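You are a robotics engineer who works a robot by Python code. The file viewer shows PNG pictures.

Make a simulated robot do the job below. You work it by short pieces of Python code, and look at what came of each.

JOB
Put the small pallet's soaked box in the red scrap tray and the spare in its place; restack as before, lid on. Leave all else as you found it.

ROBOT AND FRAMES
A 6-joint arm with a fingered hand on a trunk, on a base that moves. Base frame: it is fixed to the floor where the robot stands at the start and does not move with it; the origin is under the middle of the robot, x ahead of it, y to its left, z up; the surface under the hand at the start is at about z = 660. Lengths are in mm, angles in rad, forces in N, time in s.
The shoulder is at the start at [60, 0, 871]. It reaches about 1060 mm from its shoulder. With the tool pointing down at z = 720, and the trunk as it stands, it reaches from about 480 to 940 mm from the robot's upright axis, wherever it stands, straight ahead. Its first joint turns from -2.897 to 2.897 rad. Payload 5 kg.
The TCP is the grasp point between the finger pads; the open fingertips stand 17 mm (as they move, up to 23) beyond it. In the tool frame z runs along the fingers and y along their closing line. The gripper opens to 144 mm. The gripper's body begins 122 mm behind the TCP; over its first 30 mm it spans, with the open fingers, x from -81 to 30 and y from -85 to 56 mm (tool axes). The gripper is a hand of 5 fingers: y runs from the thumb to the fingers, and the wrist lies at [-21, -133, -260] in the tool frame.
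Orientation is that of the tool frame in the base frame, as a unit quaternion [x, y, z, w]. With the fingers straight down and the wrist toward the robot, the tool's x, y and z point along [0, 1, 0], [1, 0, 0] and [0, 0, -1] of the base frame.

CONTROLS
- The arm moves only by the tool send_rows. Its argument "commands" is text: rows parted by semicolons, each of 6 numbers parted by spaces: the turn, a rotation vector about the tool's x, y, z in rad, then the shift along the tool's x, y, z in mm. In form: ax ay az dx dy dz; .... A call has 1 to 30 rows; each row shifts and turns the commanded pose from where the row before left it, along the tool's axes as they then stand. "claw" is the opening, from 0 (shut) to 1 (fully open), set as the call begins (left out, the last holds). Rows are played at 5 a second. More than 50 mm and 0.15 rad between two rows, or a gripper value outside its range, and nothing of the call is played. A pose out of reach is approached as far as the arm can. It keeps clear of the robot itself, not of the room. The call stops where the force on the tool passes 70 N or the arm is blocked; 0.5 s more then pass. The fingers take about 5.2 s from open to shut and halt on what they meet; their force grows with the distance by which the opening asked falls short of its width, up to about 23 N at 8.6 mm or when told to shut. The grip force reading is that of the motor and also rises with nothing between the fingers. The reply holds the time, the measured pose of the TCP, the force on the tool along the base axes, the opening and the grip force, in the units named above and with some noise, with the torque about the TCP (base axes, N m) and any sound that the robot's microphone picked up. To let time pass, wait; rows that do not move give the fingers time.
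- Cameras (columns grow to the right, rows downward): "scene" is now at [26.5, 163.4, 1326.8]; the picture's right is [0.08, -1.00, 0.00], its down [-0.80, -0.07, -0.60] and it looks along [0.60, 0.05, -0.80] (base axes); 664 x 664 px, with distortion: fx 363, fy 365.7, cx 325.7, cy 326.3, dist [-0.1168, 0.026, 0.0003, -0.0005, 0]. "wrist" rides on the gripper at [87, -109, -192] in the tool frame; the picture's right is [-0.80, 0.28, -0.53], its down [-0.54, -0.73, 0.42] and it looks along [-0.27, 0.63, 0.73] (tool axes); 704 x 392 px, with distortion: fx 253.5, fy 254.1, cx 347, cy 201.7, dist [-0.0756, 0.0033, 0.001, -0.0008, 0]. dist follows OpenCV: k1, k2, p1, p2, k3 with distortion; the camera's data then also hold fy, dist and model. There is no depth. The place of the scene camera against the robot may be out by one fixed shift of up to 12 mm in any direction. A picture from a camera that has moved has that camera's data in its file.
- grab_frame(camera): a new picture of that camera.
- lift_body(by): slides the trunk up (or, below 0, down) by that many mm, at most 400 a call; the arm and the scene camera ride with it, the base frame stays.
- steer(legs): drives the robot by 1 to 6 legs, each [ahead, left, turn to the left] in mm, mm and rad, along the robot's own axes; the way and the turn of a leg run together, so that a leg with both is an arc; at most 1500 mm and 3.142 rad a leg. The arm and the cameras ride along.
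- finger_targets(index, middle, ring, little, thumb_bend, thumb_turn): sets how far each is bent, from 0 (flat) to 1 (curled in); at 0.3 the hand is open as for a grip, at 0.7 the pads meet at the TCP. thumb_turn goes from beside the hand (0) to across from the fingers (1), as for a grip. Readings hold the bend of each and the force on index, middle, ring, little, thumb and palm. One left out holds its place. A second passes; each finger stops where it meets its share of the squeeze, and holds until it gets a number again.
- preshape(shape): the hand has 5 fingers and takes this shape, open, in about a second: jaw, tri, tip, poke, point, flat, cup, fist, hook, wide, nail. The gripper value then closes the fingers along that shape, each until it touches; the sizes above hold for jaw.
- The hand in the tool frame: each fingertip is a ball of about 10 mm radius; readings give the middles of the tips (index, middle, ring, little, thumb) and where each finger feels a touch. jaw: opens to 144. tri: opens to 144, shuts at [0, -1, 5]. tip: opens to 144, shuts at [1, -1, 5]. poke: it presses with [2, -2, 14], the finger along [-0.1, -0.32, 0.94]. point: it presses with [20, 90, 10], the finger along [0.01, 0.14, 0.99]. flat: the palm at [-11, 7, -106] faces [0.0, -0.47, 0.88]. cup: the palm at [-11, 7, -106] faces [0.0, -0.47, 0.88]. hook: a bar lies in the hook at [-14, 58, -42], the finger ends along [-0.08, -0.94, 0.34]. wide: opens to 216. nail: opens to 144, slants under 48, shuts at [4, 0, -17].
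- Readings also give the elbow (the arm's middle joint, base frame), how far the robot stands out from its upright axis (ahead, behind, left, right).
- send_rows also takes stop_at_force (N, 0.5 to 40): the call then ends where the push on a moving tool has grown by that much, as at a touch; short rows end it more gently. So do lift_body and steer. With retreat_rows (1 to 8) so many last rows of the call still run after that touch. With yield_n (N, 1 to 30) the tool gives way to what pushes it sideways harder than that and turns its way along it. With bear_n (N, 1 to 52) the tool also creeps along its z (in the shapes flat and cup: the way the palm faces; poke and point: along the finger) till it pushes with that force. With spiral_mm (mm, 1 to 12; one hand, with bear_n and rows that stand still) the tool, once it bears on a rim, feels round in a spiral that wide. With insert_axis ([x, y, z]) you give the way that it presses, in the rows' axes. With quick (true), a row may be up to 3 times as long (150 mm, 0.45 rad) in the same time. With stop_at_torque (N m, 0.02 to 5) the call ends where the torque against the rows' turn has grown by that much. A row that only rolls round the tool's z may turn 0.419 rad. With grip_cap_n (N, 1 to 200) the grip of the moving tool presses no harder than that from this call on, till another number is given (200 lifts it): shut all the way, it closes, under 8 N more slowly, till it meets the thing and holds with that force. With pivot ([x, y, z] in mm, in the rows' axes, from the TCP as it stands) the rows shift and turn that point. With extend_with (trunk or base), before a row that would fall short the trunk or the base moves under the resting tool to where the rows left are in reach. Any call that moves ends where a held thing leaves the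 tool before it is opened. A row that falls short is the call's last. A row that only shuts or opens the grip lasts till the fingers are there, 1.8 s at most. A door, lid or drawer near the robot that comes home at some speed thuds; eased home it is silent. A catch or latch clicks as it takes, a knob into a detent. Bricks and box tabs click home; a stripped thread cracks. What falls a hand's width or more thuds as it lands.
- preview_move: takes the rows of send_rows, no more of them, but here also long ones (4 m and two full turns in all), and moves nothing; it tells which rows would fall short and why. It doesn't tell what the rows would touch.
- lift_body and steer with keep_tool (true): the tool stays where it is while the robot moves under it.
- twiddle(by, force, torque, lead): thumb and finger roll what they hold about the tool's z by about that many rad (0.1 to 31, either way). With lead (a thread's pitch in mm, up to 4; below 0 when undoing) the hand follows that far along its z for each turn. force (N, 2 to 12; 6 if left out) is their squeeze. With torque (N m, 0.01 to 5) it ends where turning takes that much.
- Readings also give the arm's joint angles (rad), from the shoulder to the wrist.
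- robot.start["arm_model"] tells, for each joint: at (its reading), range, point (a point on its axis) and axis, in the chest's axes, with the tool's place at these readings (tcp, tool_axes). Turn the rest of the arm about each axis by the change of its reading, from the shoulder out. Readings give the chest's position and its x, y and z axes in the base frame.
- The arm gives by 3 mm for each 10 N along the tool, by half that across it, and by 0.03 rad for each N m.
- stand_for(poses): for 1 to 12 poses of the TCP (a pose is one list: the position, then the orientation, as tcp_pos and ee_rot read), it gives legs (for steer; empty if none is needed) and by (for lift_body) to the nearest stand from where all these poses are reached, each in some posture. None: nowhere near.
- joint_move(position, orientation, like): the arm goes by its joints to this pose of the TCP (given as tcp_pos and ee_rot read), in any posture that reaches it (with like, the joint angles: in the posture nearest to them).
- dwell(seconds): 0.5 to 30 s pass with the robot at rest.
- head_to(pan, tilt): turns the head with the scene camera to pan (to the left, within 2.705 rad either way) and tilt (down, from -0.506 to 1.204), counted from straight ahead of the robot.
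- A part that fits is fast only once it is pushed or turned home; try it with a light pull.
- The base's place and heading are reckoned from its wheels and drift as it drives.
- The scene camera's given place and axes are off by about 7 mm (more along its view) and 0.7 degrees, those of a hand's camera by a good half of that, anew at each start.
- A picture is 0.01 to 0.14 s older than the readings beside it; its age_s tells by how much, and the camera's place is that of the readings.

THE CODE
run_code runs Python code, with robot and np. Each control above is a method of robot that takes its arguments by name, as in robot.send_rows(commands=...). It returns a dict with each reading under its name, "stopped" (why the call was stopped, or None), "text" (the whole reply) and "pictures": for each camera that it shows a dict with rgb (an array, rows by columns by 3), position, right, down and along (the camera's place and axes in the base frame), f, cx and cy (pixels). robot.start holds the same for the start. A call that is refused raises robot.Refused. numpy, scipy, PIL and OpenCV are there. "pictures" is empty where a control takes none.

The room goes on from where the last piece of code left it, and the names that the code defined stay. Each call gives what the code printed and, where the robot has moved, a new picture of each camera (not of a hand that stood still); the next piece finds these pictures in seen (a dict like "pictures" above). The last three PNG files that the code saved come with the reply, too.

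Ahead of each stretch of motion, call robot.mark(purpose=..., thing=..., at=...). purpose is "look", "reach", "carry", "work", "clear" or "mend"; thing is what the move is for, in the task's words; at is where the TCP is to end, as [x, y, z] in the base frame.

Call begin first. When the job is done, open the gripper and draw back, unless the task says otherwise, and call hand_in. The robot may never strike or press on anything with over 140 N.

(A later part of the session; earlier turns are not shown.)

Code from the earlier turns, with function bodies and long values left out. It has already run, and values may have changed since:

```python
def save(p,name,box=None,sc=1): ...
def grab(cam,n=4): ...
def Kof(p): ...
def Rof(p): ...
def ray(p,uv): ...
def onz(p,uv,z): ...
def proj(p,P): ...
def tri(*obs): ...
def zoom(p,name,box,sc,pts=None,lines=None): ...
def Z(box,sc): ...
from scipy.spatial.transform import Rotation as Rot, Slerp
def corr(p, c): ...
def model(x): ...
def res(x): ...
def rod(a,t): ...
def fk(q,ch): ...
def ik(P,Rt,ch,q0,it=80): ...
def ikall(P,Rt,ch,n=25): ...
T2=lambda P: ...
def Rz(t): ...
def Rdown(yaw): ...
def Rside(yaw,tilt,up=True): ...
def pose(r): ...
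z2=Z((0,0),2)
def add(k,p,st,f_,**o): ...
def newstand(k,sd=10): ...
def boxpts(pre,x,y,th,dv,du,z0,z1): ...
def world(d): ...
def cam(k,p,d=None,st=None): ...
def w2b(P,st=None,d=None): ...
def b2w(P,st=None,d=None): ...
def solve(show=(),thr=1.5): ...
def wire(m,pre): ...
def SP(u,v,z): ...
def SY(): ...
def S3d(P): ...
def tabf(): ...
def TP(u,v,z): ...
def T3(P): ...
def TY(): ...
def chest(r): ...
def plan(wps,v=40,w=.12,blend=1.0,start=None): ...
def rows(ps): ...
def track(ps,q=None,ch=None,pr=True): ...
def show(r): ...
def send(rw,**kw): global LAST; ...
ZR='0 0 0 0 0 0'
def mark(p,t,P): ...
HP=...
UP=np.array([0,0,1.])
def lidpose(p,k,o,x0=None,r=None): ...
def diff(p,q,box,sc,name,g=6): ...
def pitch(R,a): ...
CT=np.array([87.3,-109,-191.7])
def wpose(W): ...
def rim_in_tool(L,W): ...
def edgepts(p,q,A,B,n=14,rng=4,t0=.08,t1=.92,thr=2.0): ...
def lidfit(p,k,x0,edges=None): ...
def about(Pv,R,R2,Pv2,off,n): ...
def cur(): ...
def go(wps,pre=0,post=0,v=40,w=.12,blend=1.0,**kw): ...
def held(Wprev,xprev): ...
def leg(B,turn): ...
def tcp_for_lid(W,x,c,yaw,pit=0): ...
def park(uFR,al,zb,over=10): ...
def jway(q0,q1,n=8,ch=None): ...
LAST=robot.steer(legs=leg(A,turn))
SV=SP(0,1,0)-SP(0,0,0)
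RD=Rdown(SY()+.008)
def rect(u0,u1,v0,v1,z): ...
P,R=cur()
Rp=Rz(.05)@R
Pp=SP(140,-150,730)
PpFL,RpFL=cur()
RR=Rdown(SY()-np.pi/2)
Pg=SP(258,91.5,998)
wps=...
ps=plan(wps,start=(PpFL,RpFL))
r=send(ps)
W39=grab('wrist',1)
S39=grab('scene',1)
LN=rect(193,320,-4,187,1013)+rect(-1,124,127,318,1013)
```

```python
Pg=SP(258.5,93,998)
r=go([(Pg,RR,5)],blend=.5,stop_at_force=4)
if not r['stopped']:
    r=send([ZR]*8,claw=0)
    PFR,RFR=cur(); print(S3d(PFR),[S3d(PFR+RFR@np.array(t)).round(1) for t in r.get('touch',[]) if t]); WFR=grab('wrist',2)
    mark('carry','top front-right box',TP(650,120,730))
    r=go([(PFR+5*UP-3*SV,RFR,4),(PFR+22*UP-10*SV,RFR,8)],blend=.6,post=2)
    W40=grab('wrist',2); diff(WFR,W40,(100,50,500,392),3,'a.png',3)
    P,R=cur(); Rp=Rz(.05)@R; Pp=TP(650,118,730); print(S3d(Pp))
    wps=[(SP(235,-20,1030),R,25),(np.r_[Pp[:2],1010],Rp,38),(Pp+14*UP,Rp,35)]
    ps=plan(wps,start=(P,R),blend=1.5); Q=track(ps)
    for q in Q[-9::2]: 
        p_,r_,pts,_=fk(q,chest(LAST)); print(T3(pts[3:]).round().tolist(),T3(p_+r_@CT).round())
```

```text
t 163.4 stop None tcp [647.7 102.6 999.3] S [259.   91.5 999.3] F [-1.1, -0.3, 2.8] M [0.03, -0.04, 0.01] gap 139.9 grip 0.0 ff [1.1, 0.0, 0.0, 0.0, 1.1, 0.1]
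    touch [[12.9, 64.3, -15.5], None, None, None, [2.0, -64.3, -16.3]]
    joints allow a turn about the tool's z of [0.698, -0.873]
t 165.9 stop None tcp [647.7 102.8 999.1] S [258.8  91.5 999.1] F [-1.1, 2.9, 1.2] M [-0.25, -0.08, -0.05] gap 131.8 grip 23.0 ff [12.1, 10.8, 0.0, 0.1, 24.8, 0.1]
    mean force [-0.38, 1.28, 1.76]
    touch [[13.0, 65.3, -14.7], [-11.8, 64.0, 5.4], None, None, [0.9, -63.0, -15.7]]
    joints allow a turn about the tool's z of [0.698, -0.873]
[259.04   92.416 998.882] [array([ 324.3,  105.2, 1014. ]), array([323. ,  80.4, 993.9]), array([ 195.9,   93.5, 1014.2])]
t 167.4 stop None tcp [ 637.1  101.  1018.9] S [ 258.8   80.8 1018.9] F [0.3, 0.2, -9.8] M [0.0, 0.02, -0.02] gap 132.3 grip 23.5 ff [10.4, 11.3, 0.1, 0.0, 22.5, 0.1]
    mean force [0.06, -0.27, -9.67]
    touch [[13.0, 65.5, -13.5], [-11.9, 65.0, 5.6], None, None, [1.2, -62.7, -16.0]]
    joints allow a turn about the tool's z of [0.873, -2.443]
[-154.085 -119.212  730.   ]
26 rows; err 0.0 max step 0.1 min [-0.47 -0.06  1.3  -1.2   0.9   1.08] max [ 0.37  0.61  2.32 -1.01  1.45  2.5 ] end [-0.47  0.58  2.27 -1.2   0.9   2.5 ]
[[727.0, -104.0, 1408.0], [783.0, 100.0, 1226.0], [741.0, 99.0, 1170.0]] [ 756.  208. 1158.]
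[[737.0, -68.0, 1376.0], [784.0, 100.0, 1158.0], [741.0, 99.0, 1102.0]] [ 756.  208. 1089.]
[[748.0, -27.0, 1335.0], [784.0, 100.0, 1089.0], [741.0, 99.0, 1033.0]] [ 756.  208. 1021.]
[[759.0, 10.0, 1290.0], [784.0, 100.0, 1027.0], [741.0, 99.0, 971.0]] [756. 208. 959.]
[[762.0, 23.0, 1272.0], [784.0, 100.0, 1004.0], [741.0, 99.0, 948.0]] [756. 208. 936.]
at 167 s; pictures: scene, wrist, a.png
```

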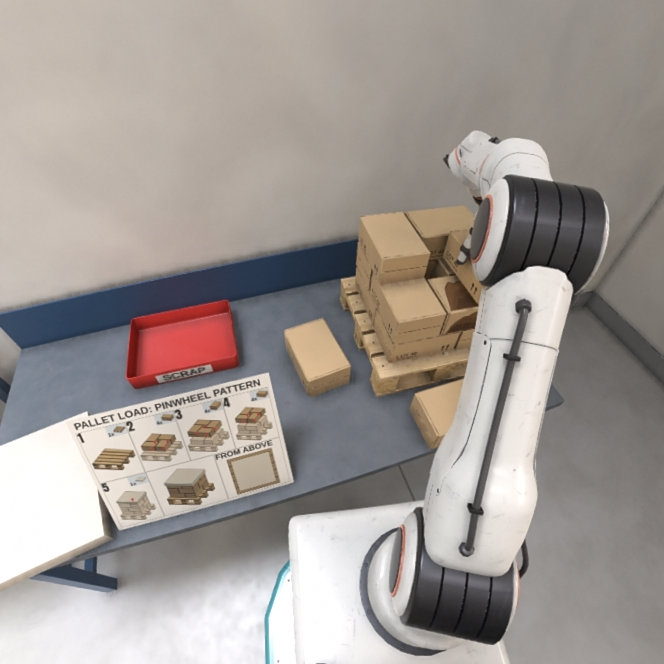

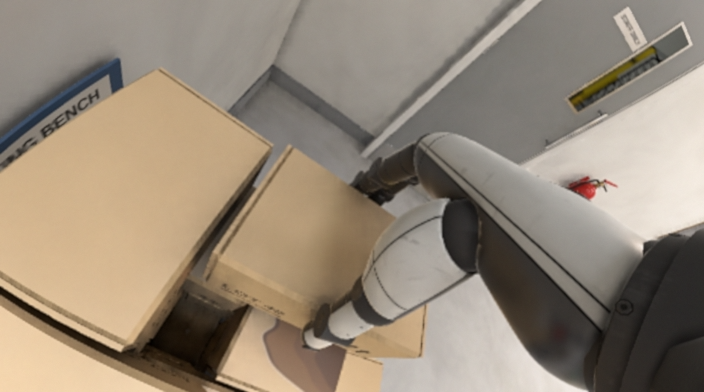

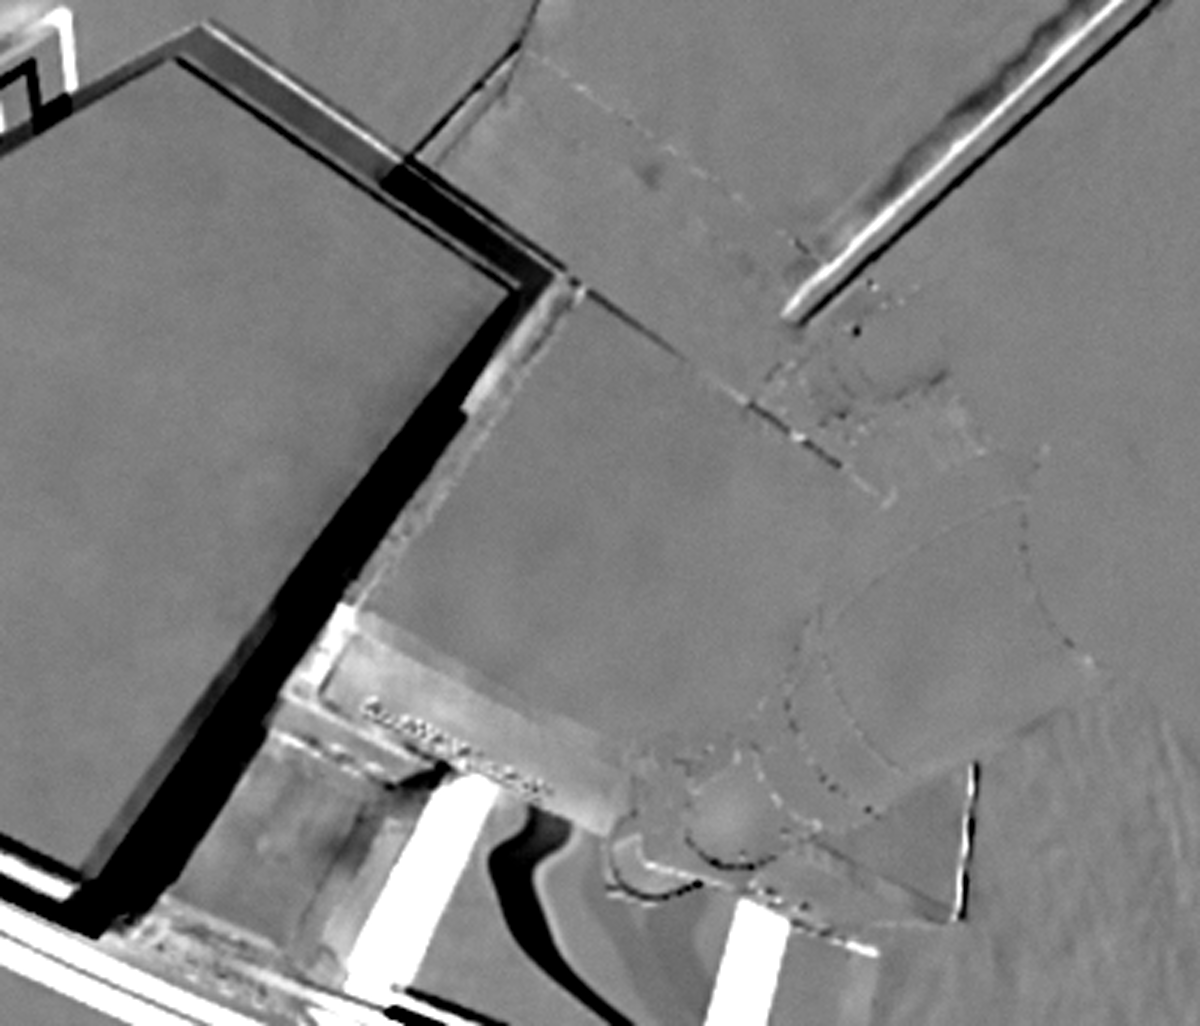

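```python
Pp=TP(630,116,730)
wps=[(SP(235,-20,1030),R,25),(np.r_[Pp[:2],1015],Rp,38),(Pp+14*UP,Rp,35)]
mark('carry','top front-right box',Pp)
r=go(wps,blend=1.5)
if not r['stopped']:
    r=go([(Pp-6*UP,Rp,2.5)],blend=0,stop_at_force=7)
print(S3d(cur()[0]))
S41=grab('scene',4);W41=grab('wrist',1)
zoom(cam('s',S41),'a.png',(335,185,565,420),6)
```

```text
t 173.8 stop None tcp [373.6 454.6 743.2] S [-134.1 -119.5  743.2] F [-1.1, 0.0, -9.8] M [0.01, -0.03, 0.02] gap 132.9 grip 23.0 ff [10.9, 11.5, 0.0, 0.0, 22.8, 0.0]
    touch [[11.5, 65.2, -9.7], [-13.8, 63.6, 6.1], None, None, [0.8, -62.9, -15.3]]
    joints allow a turn about the tool's z of [2.269, -0.698]
t 175.3 stop stopped in row 5: the force on the tool changed by as much as was asked; the commanded pose now lies on the row's line, as far along as the tool got tcp [373.  452.8 736.7] S [-132.4 -120.4  736.7] F [-1.8, -0.7, -7.6] M [-0.04, -0.15, -0.02] gap 131.9 grip 23.4 ff [14.1, 9.2, 0.1, 0.0, 23.6, 0.0]
    touch [[11.8, 63.1, -7.8], [-12.2, 61.4, 6.2], None, None, [1.2, -64.3, -17.0]]
    joints allow a turn about the tool's z of [2.269, -0.698]
    stopped in row 5 the force on the tool changed by as much as was asked; the commanded pose now lies on the row's line, as far along as the tool got
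[-132.94  -120.446  737.539]
at 175 s; pictures: scene, wrist, a.png
```

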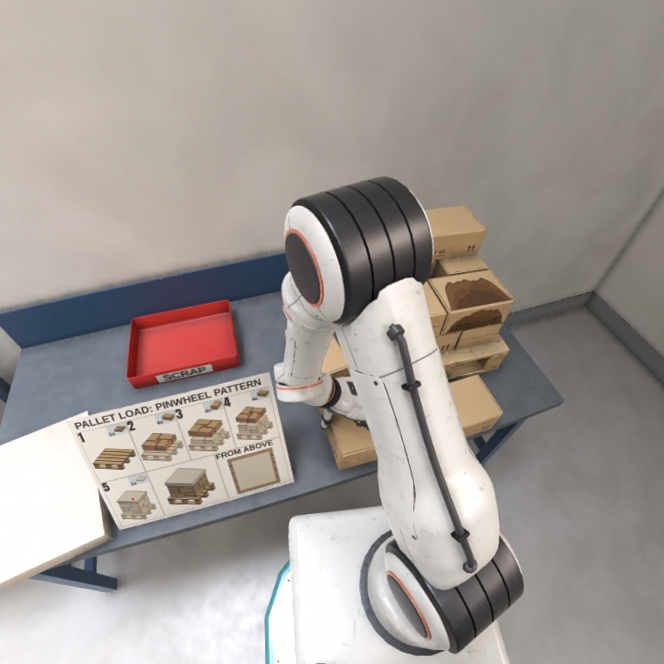

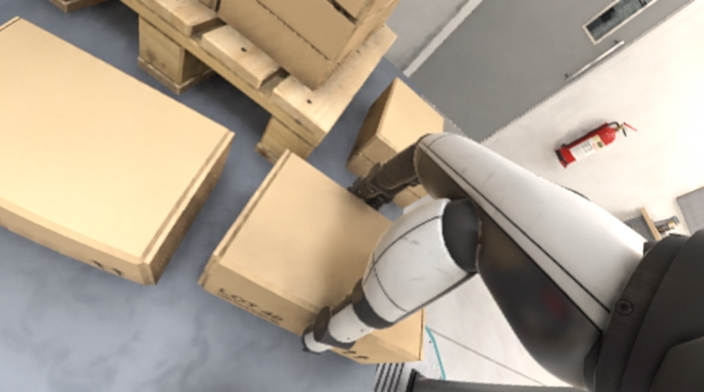

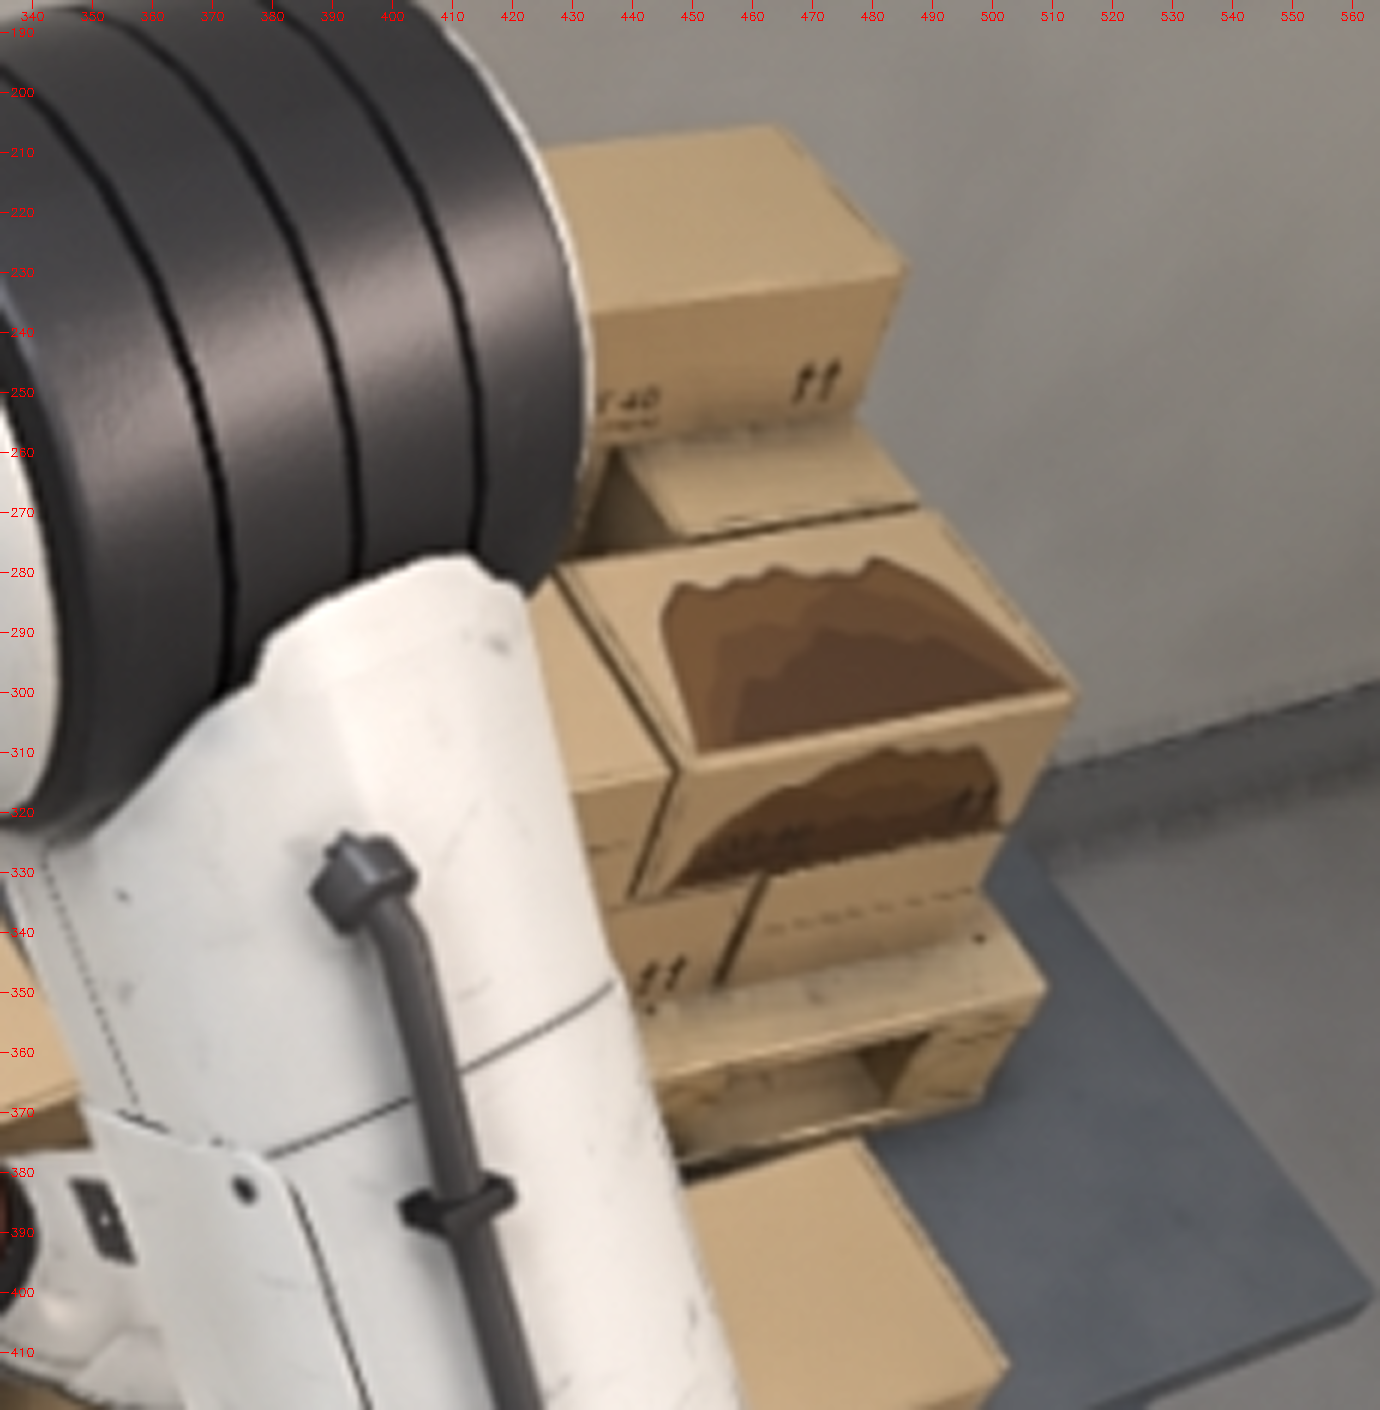

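```python
r=send(['0 0 0 0 0 2']*3)
if r['force'][2]<-4: r=send(['0 0 0 0 0 2'])
mark('clear','top front-right box',cur()[0]+60*UP)
r=send([ZR]*3,claw=1.0)
PpFR,RpFR=cur(); WpFR=grab('wrist',1); print(S3d(PpFR))
cs=cam('s',S41); z6=Z((335,185),6); Z2=929
for n,uv in [('so.fl',(680,772)),('so.fr',(1080,692)),('so.br',(935,510)),('so.bl',(560,566)),('R.fl',(683,537)),('R.fr',(917,502)),('L.fr',(672,772)),('BR.frb',(855,420))]: print(n,S3d(onz(cs,z6(*uv),Z2))[:2].round(1))
print('BR.fr',S3d(onz(cs,z6(911,266),1013.5)))
cw=cam('w',W39); print([S3d(onz(cw,z2(*uv),Z2))[:2].round(1) for uv in [(441,748),(500,625),(763,731)]], [S3d(onz(cw,z2(*uv),1013.5))[:2].round(1) for uv in [(275,716),(553,317),(333,170)]])
print('tray',[T3(onz(cs,q,712))[:2].round() for q in [(228,301),(131,319),(127,377),(238,357)]])
```

```text
t 176.1 stop None tcp [372.7 453.4 735.6] S [-133.  -120.6  735.6] F [-3.2, 4.1, 8.8] M [-0.71, -0.31, 0.0] gap 131.7 grip 22.8 ff [16.5, 7.6, 0.1, 0.1, 24.9, 0.0]
    touch [[12.4, 61.5, -7.8], [-13.6, 61.5, 5.9], None, None, [1.3, -64.8, -16.8]]
    joints allow a turn about the tool's z of [2.269, -0.698]
t 179.4 stop None tcp [372.9 452.9 735.8] S [-132.5 -120.5  735.8] F [0.4, 1.0, 0.1] M [0.02, 0.04, 0.02] gap 134.5 grip 0.1 ff [0.0, 0.1, 0.1, 0.0, 0.1, 0.0]
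    mean force [-0.05, 0.87, -0.99]
    joints allow a turn about the tool's z of [2.269, -0.698]
[-133.49  -119.009  735.507]
so.fl [126.6  -3.9]
so.fr [321.6  -0.6]
so.br [321.4 120.5]
so.bl [130.  122.1]
R.fl [193.9 128.1]
R.fr [315.8 127.4]
L.fr [123.3  -3.2]
BR.frb [317.8 188.9]
BR.fr [ 320.455  192.711 1013.5  ]
[array([135.8, 125.9]), array([195.8, 127.2]), array([203.6, -56.6])] [array([129.2, 192.4]), array([321. , 192.4]), array([319.2, 315. ])]
tray [array([876., 643.]), array([1194.,  659.]), array([1198.,  428.]), array([878., 405.])]
at 180 s; pictures: scene, wrist
```

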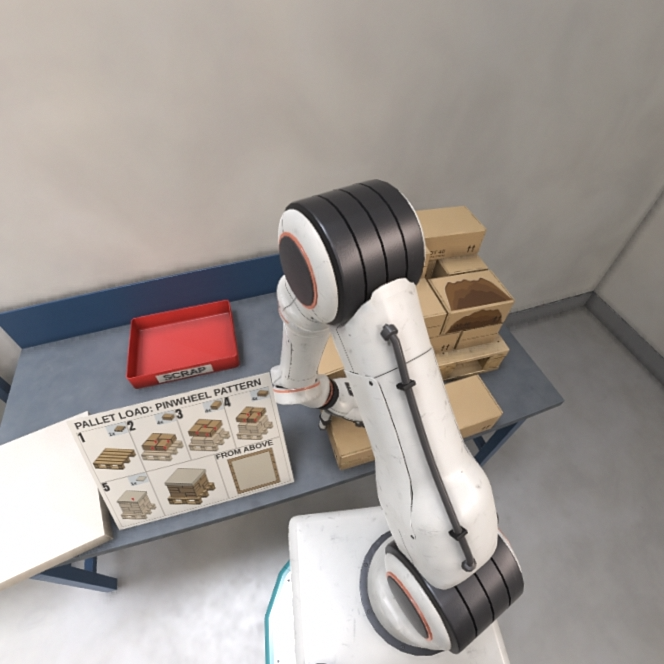

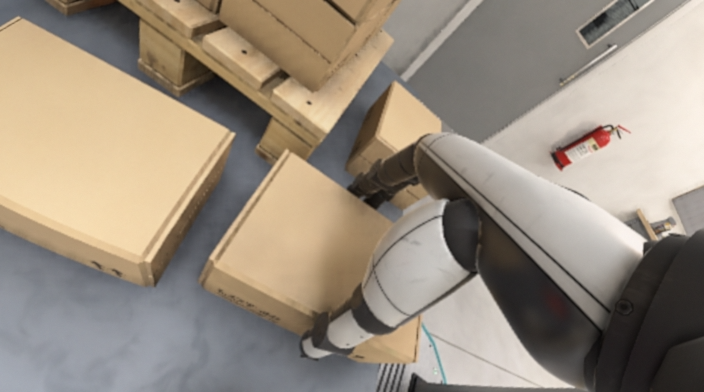

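```python
RD=Rdown(SY()+.004); Pg=SP(161,61,913)
wps=[(PpFR+50*UP,RpFR,20),(SP(-60,-110,960),Rdown(SY()-1.1),42),(SP(150,-20,990),Rdown(SY()-.15),36),(SP(161,61,972),RD,22),(Pg+38*UP,RD,12)]
ps=plan(wps,start=(PpFR,RpFR)); track(ps)
for p_,r_ in ps:
    for x in S3d(p_+HP[[0,1,4,5]]@r_.T):
        assert not(x[0]>-25 and x[1]>-25 and x[2]<942),x
        assert not(-25<x[0]<140 and x[1]>110 and x[2]<1030),x
mark('reach','soaked box',Pg)
r=send(ps)
W42=grab('wrist',1);S42=grab('scene',1); print(S3d(cur()[0]))
LN=rect(129,321,-2.5,124.5,929.5)+rect(-2,124,-3,188,929.5)+rect(194,320,128,190,929.5)
zoom(cam('w',W42),'a.png',(100,0,560,392),3,lines=LN)
```

```text
23 rows; err 0.0001 max step 0.61 min [-0.43 -0.15  1.7  -1.29  0.28 -1.41] max [0.58 0.61 2.46 0.59 0.96 2.56] end [ 0.54  0.46  1.71  0.59  0.67 -1.41]
t 186.4 stop None tcp [604.4 187.5 934. ] S [168.1  63.1 934. ] F [0.5, 0.1, 0.1] M [-0.02, 0.0, 0.02] gap 140.2 grip 0.0 ff [0.0, 0.1, 0.1, 0.0, 0.1, 0.0]
    joints allow a turn about the tool's z of [0.349, -1.396]
[168.616  63.972 932.772]
at 186 s; pictures: scene, wrist, a.png
```

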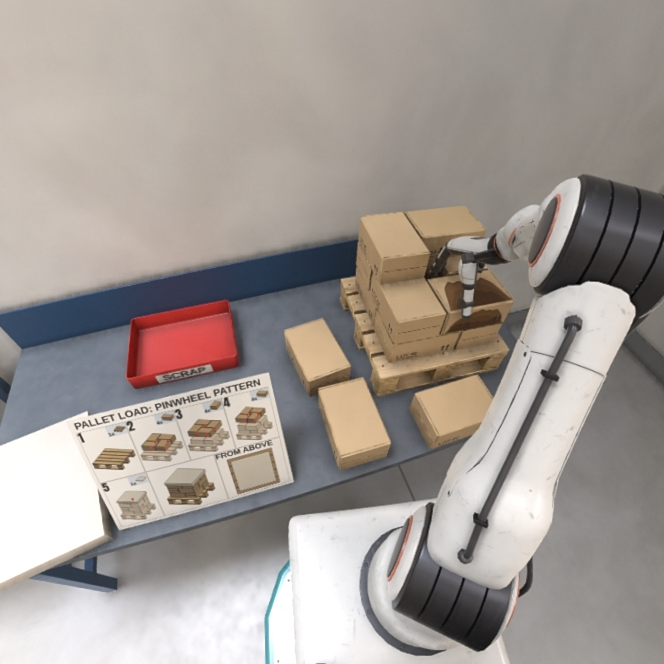

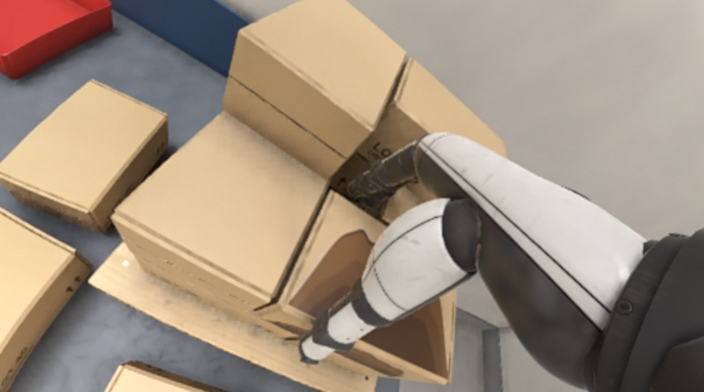

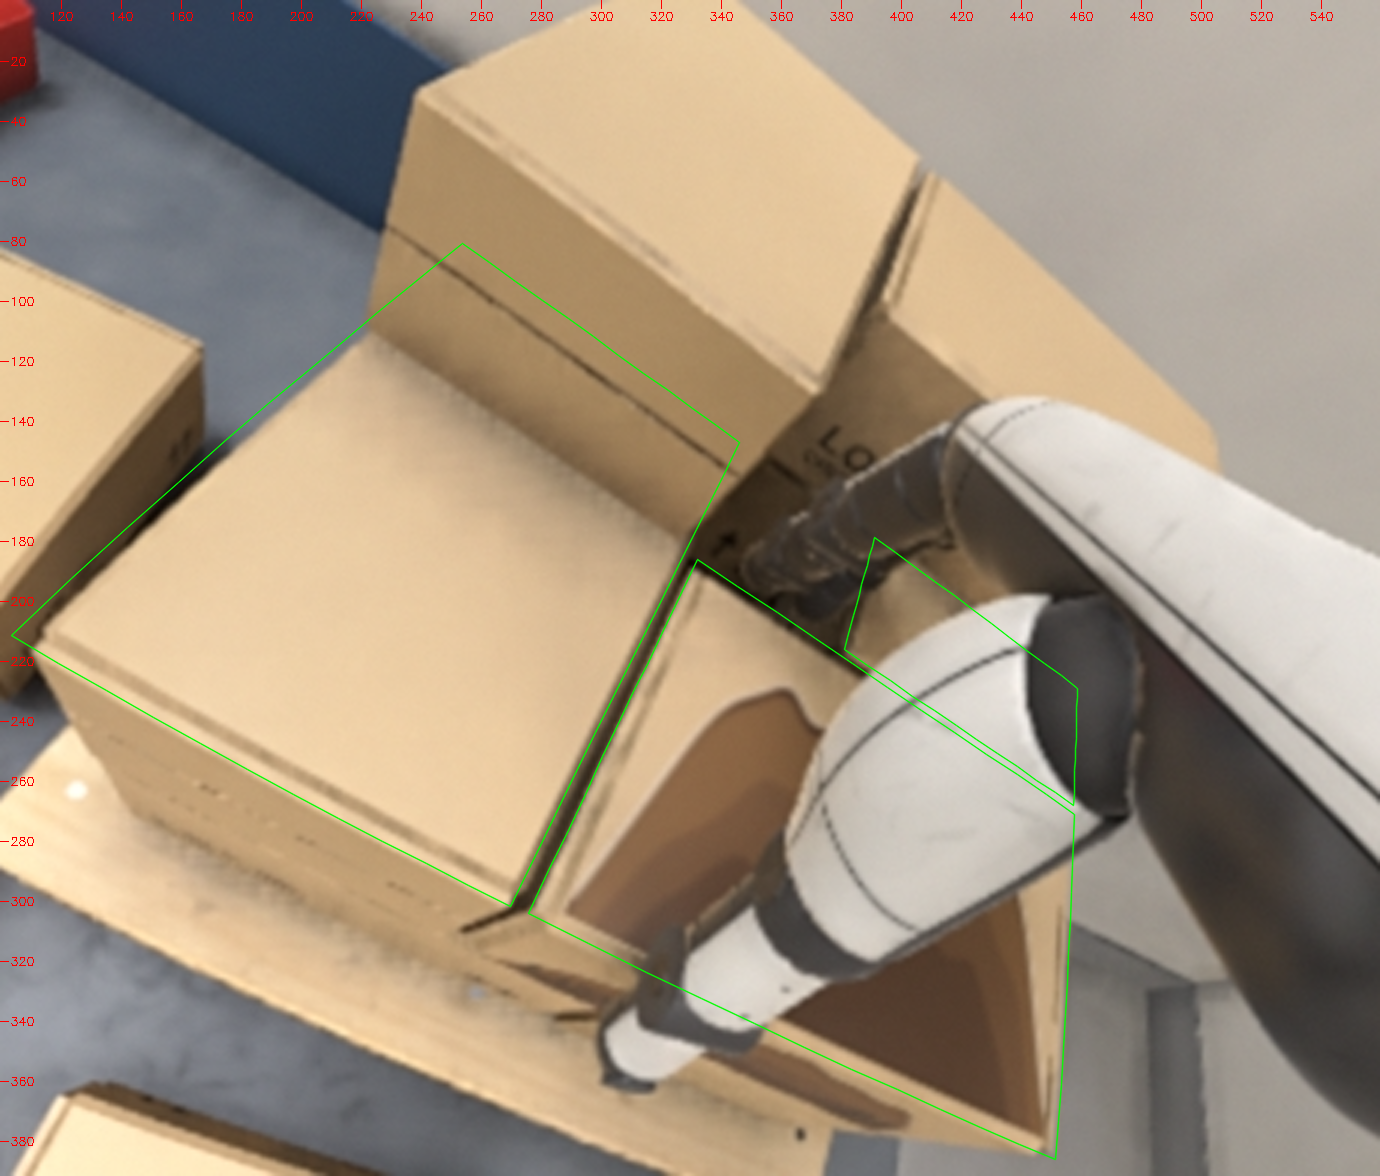

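```python
import re, ast
def pv(cmd):
    t=robot.preview_move(commands=cmd)['text']; return np.array(ast.literal_eval(re.search(r'\(base frame\): (\[\[.*\]\])',t).group(1)))
def cmdpose():
    F={}
    for i,n in enumerate('xyz'):
        for sg in (1,-1):
            d=[0,0,0]; d[i]=sg*400.3; F[n,sg]=pv('0 0 0 %g %g %g'%tuple(d)).mean(0)
    M=np.array([(F[n,1]-F[n,-1])/800.6 for n in 'xyz']).T; u,_,v=np.linalg.svd(M); R=u@v
    return np.mean(list(F.values()),0)-R@np.mean(LAST['fingertips'],0),R
import time; t=time.time(); Pc,Rc=cmdpose(); print(time.time()-t)
P,R=cur(); print(S3d(Pc),S3d(P),Rot.from_matrix(Rc@R.T).as_rotvec(),Rot.from_matrix(R@RD.T).as_rotvec())
print(Rot.from_matrix(RpFR@Rp.T).as_rotvec())
```

```text
0.6741204261779785
[167.75   62.196 934.306] [168.616  63.972 932.772] [-0.004 -0.002 -0.   ] [0.031 0.015 0.001]
[-0.027 -0.014  0.001]
at 186 s; pictures: scene, wrist
```

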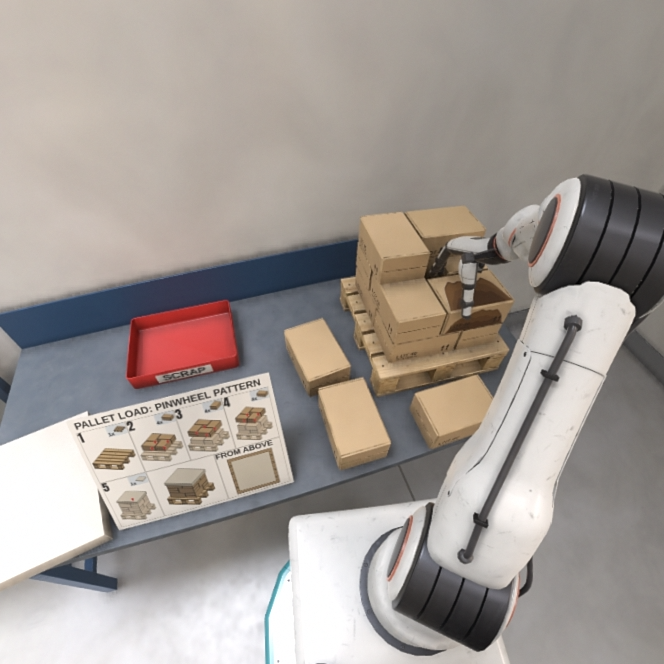

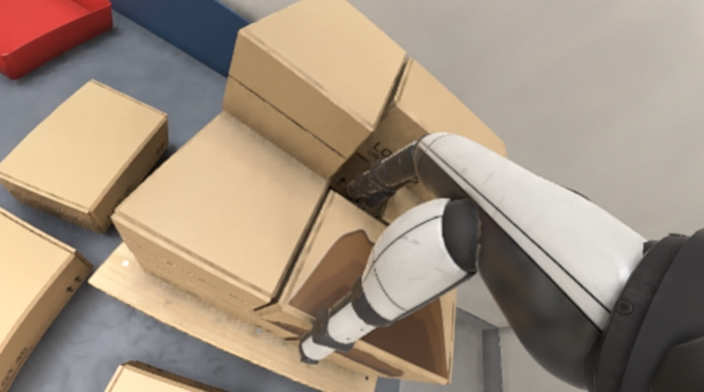

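```python
def go(wps,pre=0,post=0,v=40,w=.12,blend=1.0,**kw):
    r=send([ZR]*pre+rows(plan(wps,v=v,w=w,blend=blend,start=cmdpose()))+[ZR]*post,**kw)
    P,R=cur(); print('   true S',S3d(P).round(1),'rot err',Rot.from_matrix(R@wps[-1][1].T).as_rotvec()); return r
Pg=SP(161,61,913)
r=go([(Pg+15*UP,RD,4),(Pg,RD,5)],blend=.5,stop_at_force=4)
r=send([ZR]*8,claw=0)
PSO,RSO=cur(); print(S3d(PSO),[S3d(PSO+RSO@np.array(t)).round(1) for t in r.get('touch',[]) if t]); WSO=grab('wrist',2)
if r['finger_gap']>120 and r['grip_force']>15:
    mark('work','soaked box',PSO-38*SV)
    r=go([(SP(162,22.5,PSO[2]+1),RD,7)],blend=.8,stop_at_force=14)
    W43=grab('wrist',1)
    LN=rect(130,321,-40.5,86.5,929.5)+rect(194,320,128,190,929.5)
    zoom(cam('w',W43),'a.png',(100,0,560,392),3,lines=LN)
```

```text
t 188.6 stop stopped in row 7: the force on the tool changed by as much as was asked; the commanded pose now lies on the row's line, as far along as the tool got tcp [601.3 193.  915.7] S [162.1  60.9 915.7] F [-1.5, -0.1, 1.9] M [0.02, 0.04, 0.01] gap 139.2 grip 0.1 ff [0.4, 0.0, 0.1, 0.0, 1.9, 0.0]
    touch [[12.9, 61.6, -14.4], None, None, None, [2.5, -67.3, -13.1]]
    joints allow a turn about the tool's z of [0.349, -1.571]
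    stopped in row 7 the force on the tool changed by as much as was asked; the commanded pose now lies on the row's line, as far along as the tool got
   true S [162.7  62.1 915.5] rot err [0.001 0.005 0.001]
t 191.4 stop None tcp [600.2 193.7 917.2] S [161.2  60.  917.2] F [-1.9, -0.3, 0.8] M [-0.01, -0.08, -0.02] gap 130.3 grip 22.8 ff [10.5, 11.7, 0.1, 0.1, 24.6, 0.0]
    mean force [-1.47, 0.3, 0.25]
    touch [[13.1, 63.6, -13.8], [-12.3, 63.3, 5.8], None, None, [1.9, -63.8, -13.4]]
    joints allow a turn about the tool's z of [0.349, -1.571]
[162.133  61.697 916.503] [array([148.9, 125.3, 930.2]), array([174.3, 125. , 910.5]), array([160.4,  -2.1, 930.1])]
t 193.6 stop None tcp [564.6 184.7 917.1] S [164.1  23.4 917.1] F [3.3, -0.1, -1.9] M [0.05, -0.11, 0.26] gap 130.6 grip 22.6 ff [11.7, 13.2, 0.1, 0.0, 22.6, 0.0]
    touch [[12.9, 62.3, -13.9], [-12.3, 63.8, 5.9], None, None, [1.6, -63.9, -14.4]]
    joints allow a turn about the tool's z of [0.349, -1.571]
   true S [162.7  23.2 917.7] rot err [0.001 0.002 0.007]
at 194 s; pictures: scene, wrist, a.png
```

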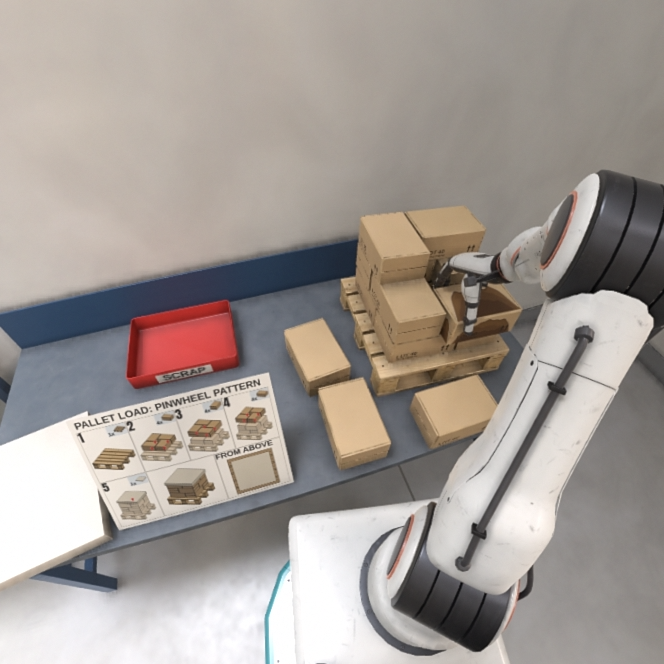

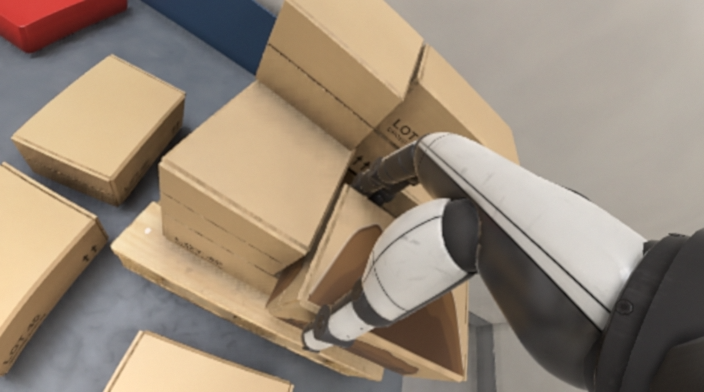

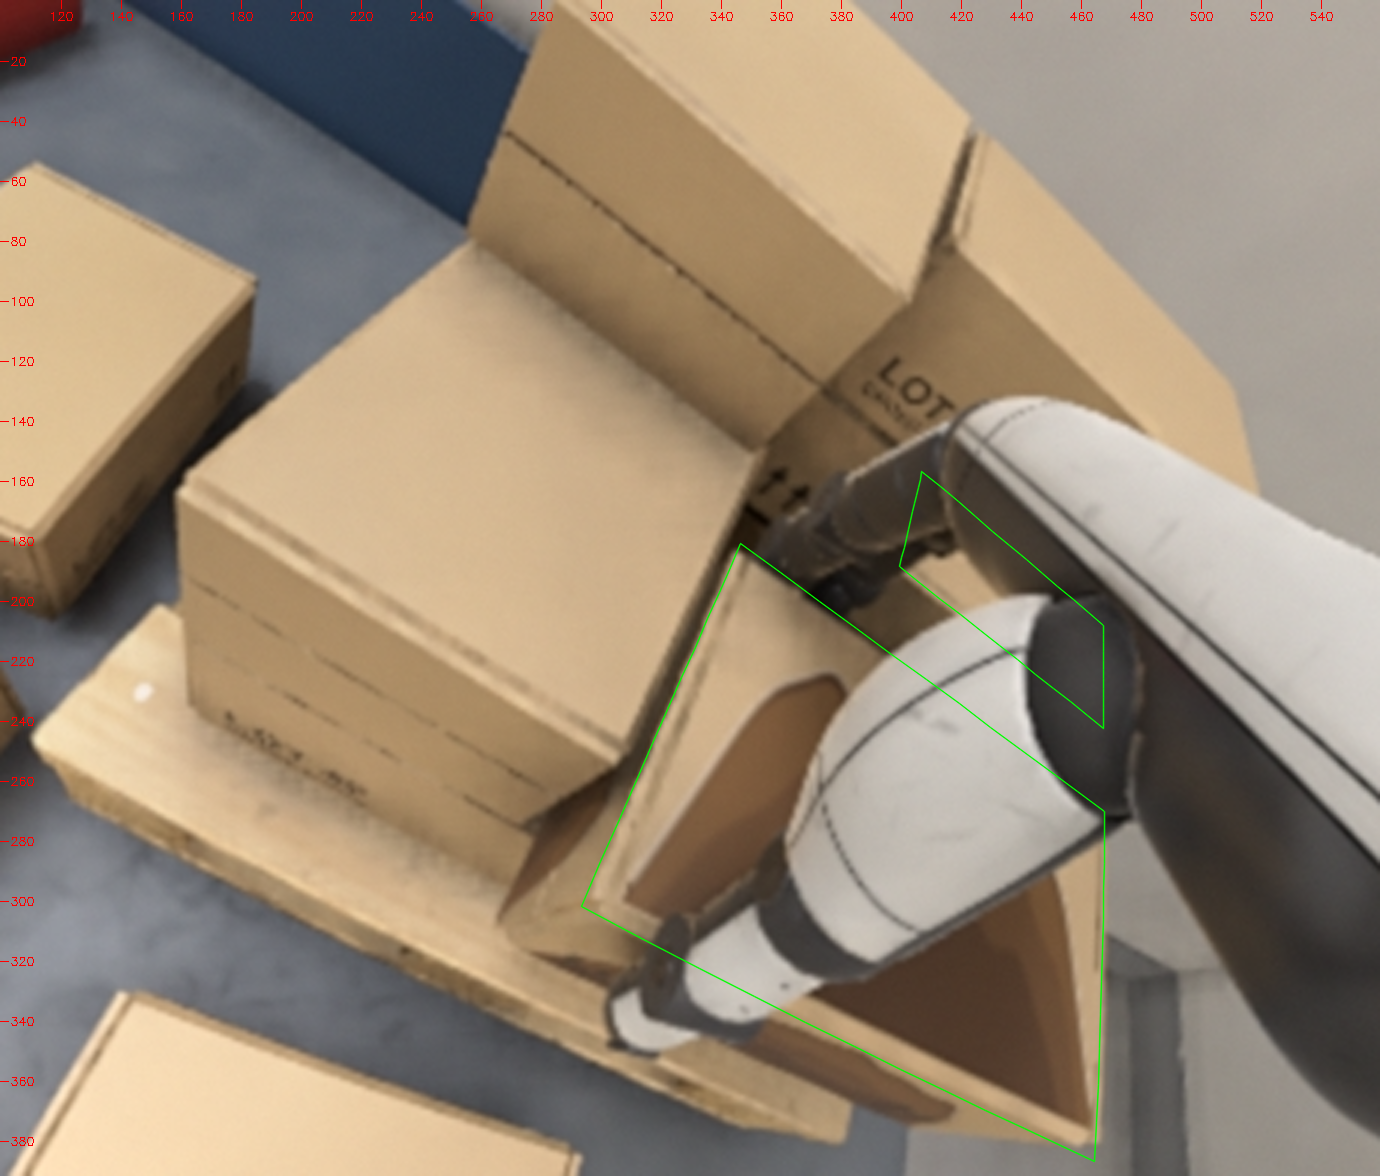

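```python
Pg=SP(225.5,24,915)
mark('reach','soaked box',Pg)
r=go([(SP(162,23.5,924),RD,3),(SP(223,24,924),RD,14),(Pg,RD,4)],pre=2,blend=.6,claw=1.0,stop_at_force=6)
P,R=cur()
if abs(S3d(P)[0]-225)<5 and P[2]<919:
    r=send([ZR]*8,claw=0)
    PSO2,_=cur(); WSO2=grab('wrist',1); print(S3d(PSO2))
    mark('carry','soaked box',TP(1030,528,735))
    r=go([(SP(227,22,PSO2[2]+18),RD,6)],blend=.6,post=2)
    W44=grab('wrist',1); diff(WSO2,W44,(100,50,500,392),3,'a.png',3)
    Rt=Rdown(TY()+.1); Pt=TP(1025,525,735)
    wps=[(SP(228,5,1030),RD,22),(SP(-150,5,1025),RD,36),(np.r_[TP(930,450,0)[:2],900],Rt,36),(Pt+85*UP,Rt,30),(Pt+16*UP,Rt,20)]
    ps=plan(wps,start=cmdpose(),blend=1.5); Q=track(ps)
    for q in Q[-16::3]: 
        p_,r_,pts,_=fk(q,chest(LAST)); print(T3(p_).round(),T3(pts[2:]).round().tolist())
    print(robot.preview_move(commands='; '.join(rows(ps[::2]+ps[-1:])))['text'])
```

```text
t 199.7 stop None tcp [574.9 123.5 916. ] S [226.2  23.2 916. ] F [0.6, 0.1, 1.2] M [0.02, 0.01, 0.01] gap 136.8 grip 0.1 ff [0.2, 0.0, 0.1, 0.0, 0.0, 0.0]
    joints allow a turn about the tool's z of [0.349, -1.396]
   true S [226.7  24.7 915.8] rot err [0.002 0.003 0.001]
t 203.3 stop None tcp [575.1 122.4 916.1] S [227.3  23.2 916.1] F [-2.2, -1.3, 2.0] M [0.01, 0.08, -0.02] gap 132.5 grip 22.6 ff [11.4, 10.4, 0.0, 0.1, 25.3, 0.0]
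    mean force [-1.44, -0.44, 1.69]
    touch [[13.4, 64.4, -13.9], [-12.1, 63.6, 5.8], None, None, [1.4, -63.0, -13.2]]
    joints allow a turn about the tool's z of [0.349, -1.396]
[226.33   23.757 916.38 ]
t 204.8 stop None tcp [573.6 122.4 934.1] S [227.   21.8 934.1] F [0.5, -0.2, -9.0] M [0.04, 0.04, 0.0] gap 131.3 grip 23.0 ff [11.0, 10.9, 0.0, 0.1, 22.4, 0.1]
    mean force [0.15, 0.2, -9.1]
    touch [[12.6, 65.1, -10.9], [-12.9, 65.3, 5.5], None, None, [1.3, -62.0, -13.7]]
    joints allow a turn about the tool's z of [0.349, -1.396]
   true S [227.1  21.9 933.4] rot err [0.003 0.006 0.001]
37 rows; err 0.0001 max step 0.18 min [-0.63 -0.07  0.79 -0.58  0.34 -1.59] max [0.69 1.28 2.19 0.61 0.89 0.51] end [-0.63  1.28  0.79 -0.58  0.57  0.51]
[789. 350. 960.] [[708.0, -128.0, 1438.0], [729.0, -2.0, 1390.0], [765.0, 217.0, 1220.0], [766.0, 259.0, 1164.0]]
[872. 409. 925.] [[744.0, -63.0, 1396.0], [779.0, 61.0, 1350.0], [842.0, 277.0, 1185.0], [845.0, 319.0, 1129.0]]
[947. 463. 885.] [[783.0, -9.0, 1335.0], [829.0, 114.0, 1297.0], [913.0, 333.0, 1145.0], [917.0, 375.0, 1089.0]]
[1005.  509.  836.] [[816.0, 31.0, 1255.0], [871.0, 153.0, 1228.0], [970.0, 378.0, 1096.0], [974.0, 420.0, 1040.0]]
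[1025.  525.  781.] [[830.0, 47.0, 1193.0], [886.0, 169.0, 1168.0], [991.0, 394.0, 1041.0], [995.0, 436.0, 985.0]]
[1025.  525.  751.] [[831.0, 51.0, 1174.0], [888.0, 172.0, 1145.0], [991.0, 394.0, 1011.0], [995.0, 436.0, 955.0]]
every row is in reach
fingertips at the last pose, as now bent (base frame): [[743.0, 972.0, 745.0], [748.0, 948.0, 745.0], [682.0, 900.0, 844.0], [687.0, 883.0, 851.0], [607.0, 911.0, 746.0]]
at 205 s; pictures: scene, wrist, a.png
```

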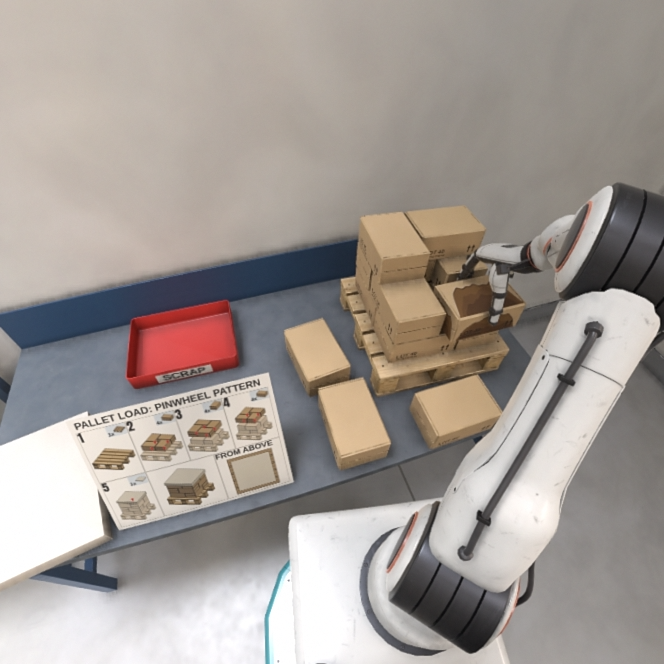

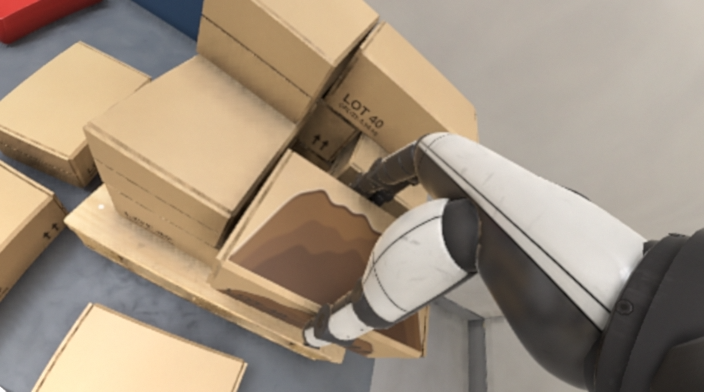

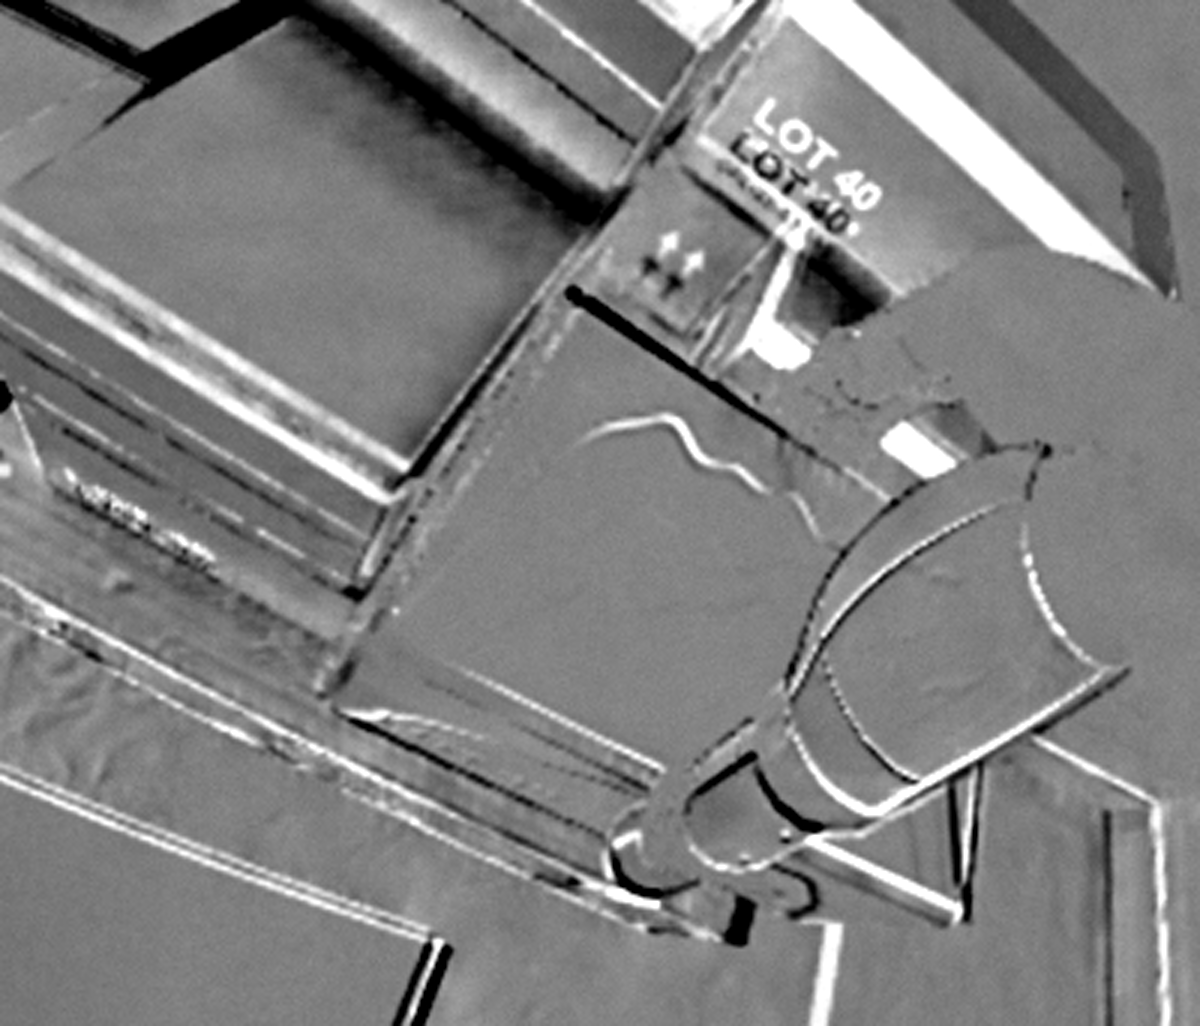

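```python
wps=[(SP(229,5,1035),RD,30),(SP(-150,5,1028),RD,46),(np.r_[TP(930,450,0)[:2],900],Rt,46),(Pt+85*UP,Rt,38),(Pt+20*UP,Rt,25)]
r=go(wps,blend=1.5)
W45=grab('wrist',1)
if not r['stopped']:
    r=go([(Pt-6*UP,Rt,2.5)],blend=0,stop_at_force=7)
```

```text
t 212.0 stop None tcp [675.  936.4 753.8] S [-558.3  258.7  753.8] F [-0.4, 0.0, -9.8] M [0.02, 0.01, 0.01] gap 132.6 grip 22.7 ff [10.6, 11.5, 0.0, 0.0, 22.2, 0.0]
    touch [[12.4, 65.1, -9.0], [-11.8, 65.1, 5.7], None, None, [1.5, -61.4, -13.3]]
    joints allow a turn about the tool's z of [0.524, -0.175]
   true S [-558.4  259.8  753.5] rot err [-0.004  0.001 -0.004]
t 214.5 stop stopped in row 10: the force on the tool changed by as much as was asked; the commanded pose now lies on the row's line, as far along as the tool got tcp [676.5 935.3 738.5] S [-557.   260.   738.5] F [1.3, -0.8, -7.2] M [0.17, -0.2, -0.05] gap 132.6 grip 23.0 ff [11.5, 10.6, 0.0, 0.1, 20.5, 0.0]
    touch [[12.7, 63.6, -9.7], [-12.1, 64.1, 6.0], None, None, [-0.2, -63.4, -12.8]]
    joints allow a turn about the tool's z of [0.524, -0.175]
    stopped in row 10 the force on the tool changed by as much as was asked; the commanded pose now lies on the row's line, as far along as the tool got
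   true S [-556.6  260.2  739.2] rot err [ 0.003 -0.005 -0.004]
at 215 s; pictures: scene, wrist
```

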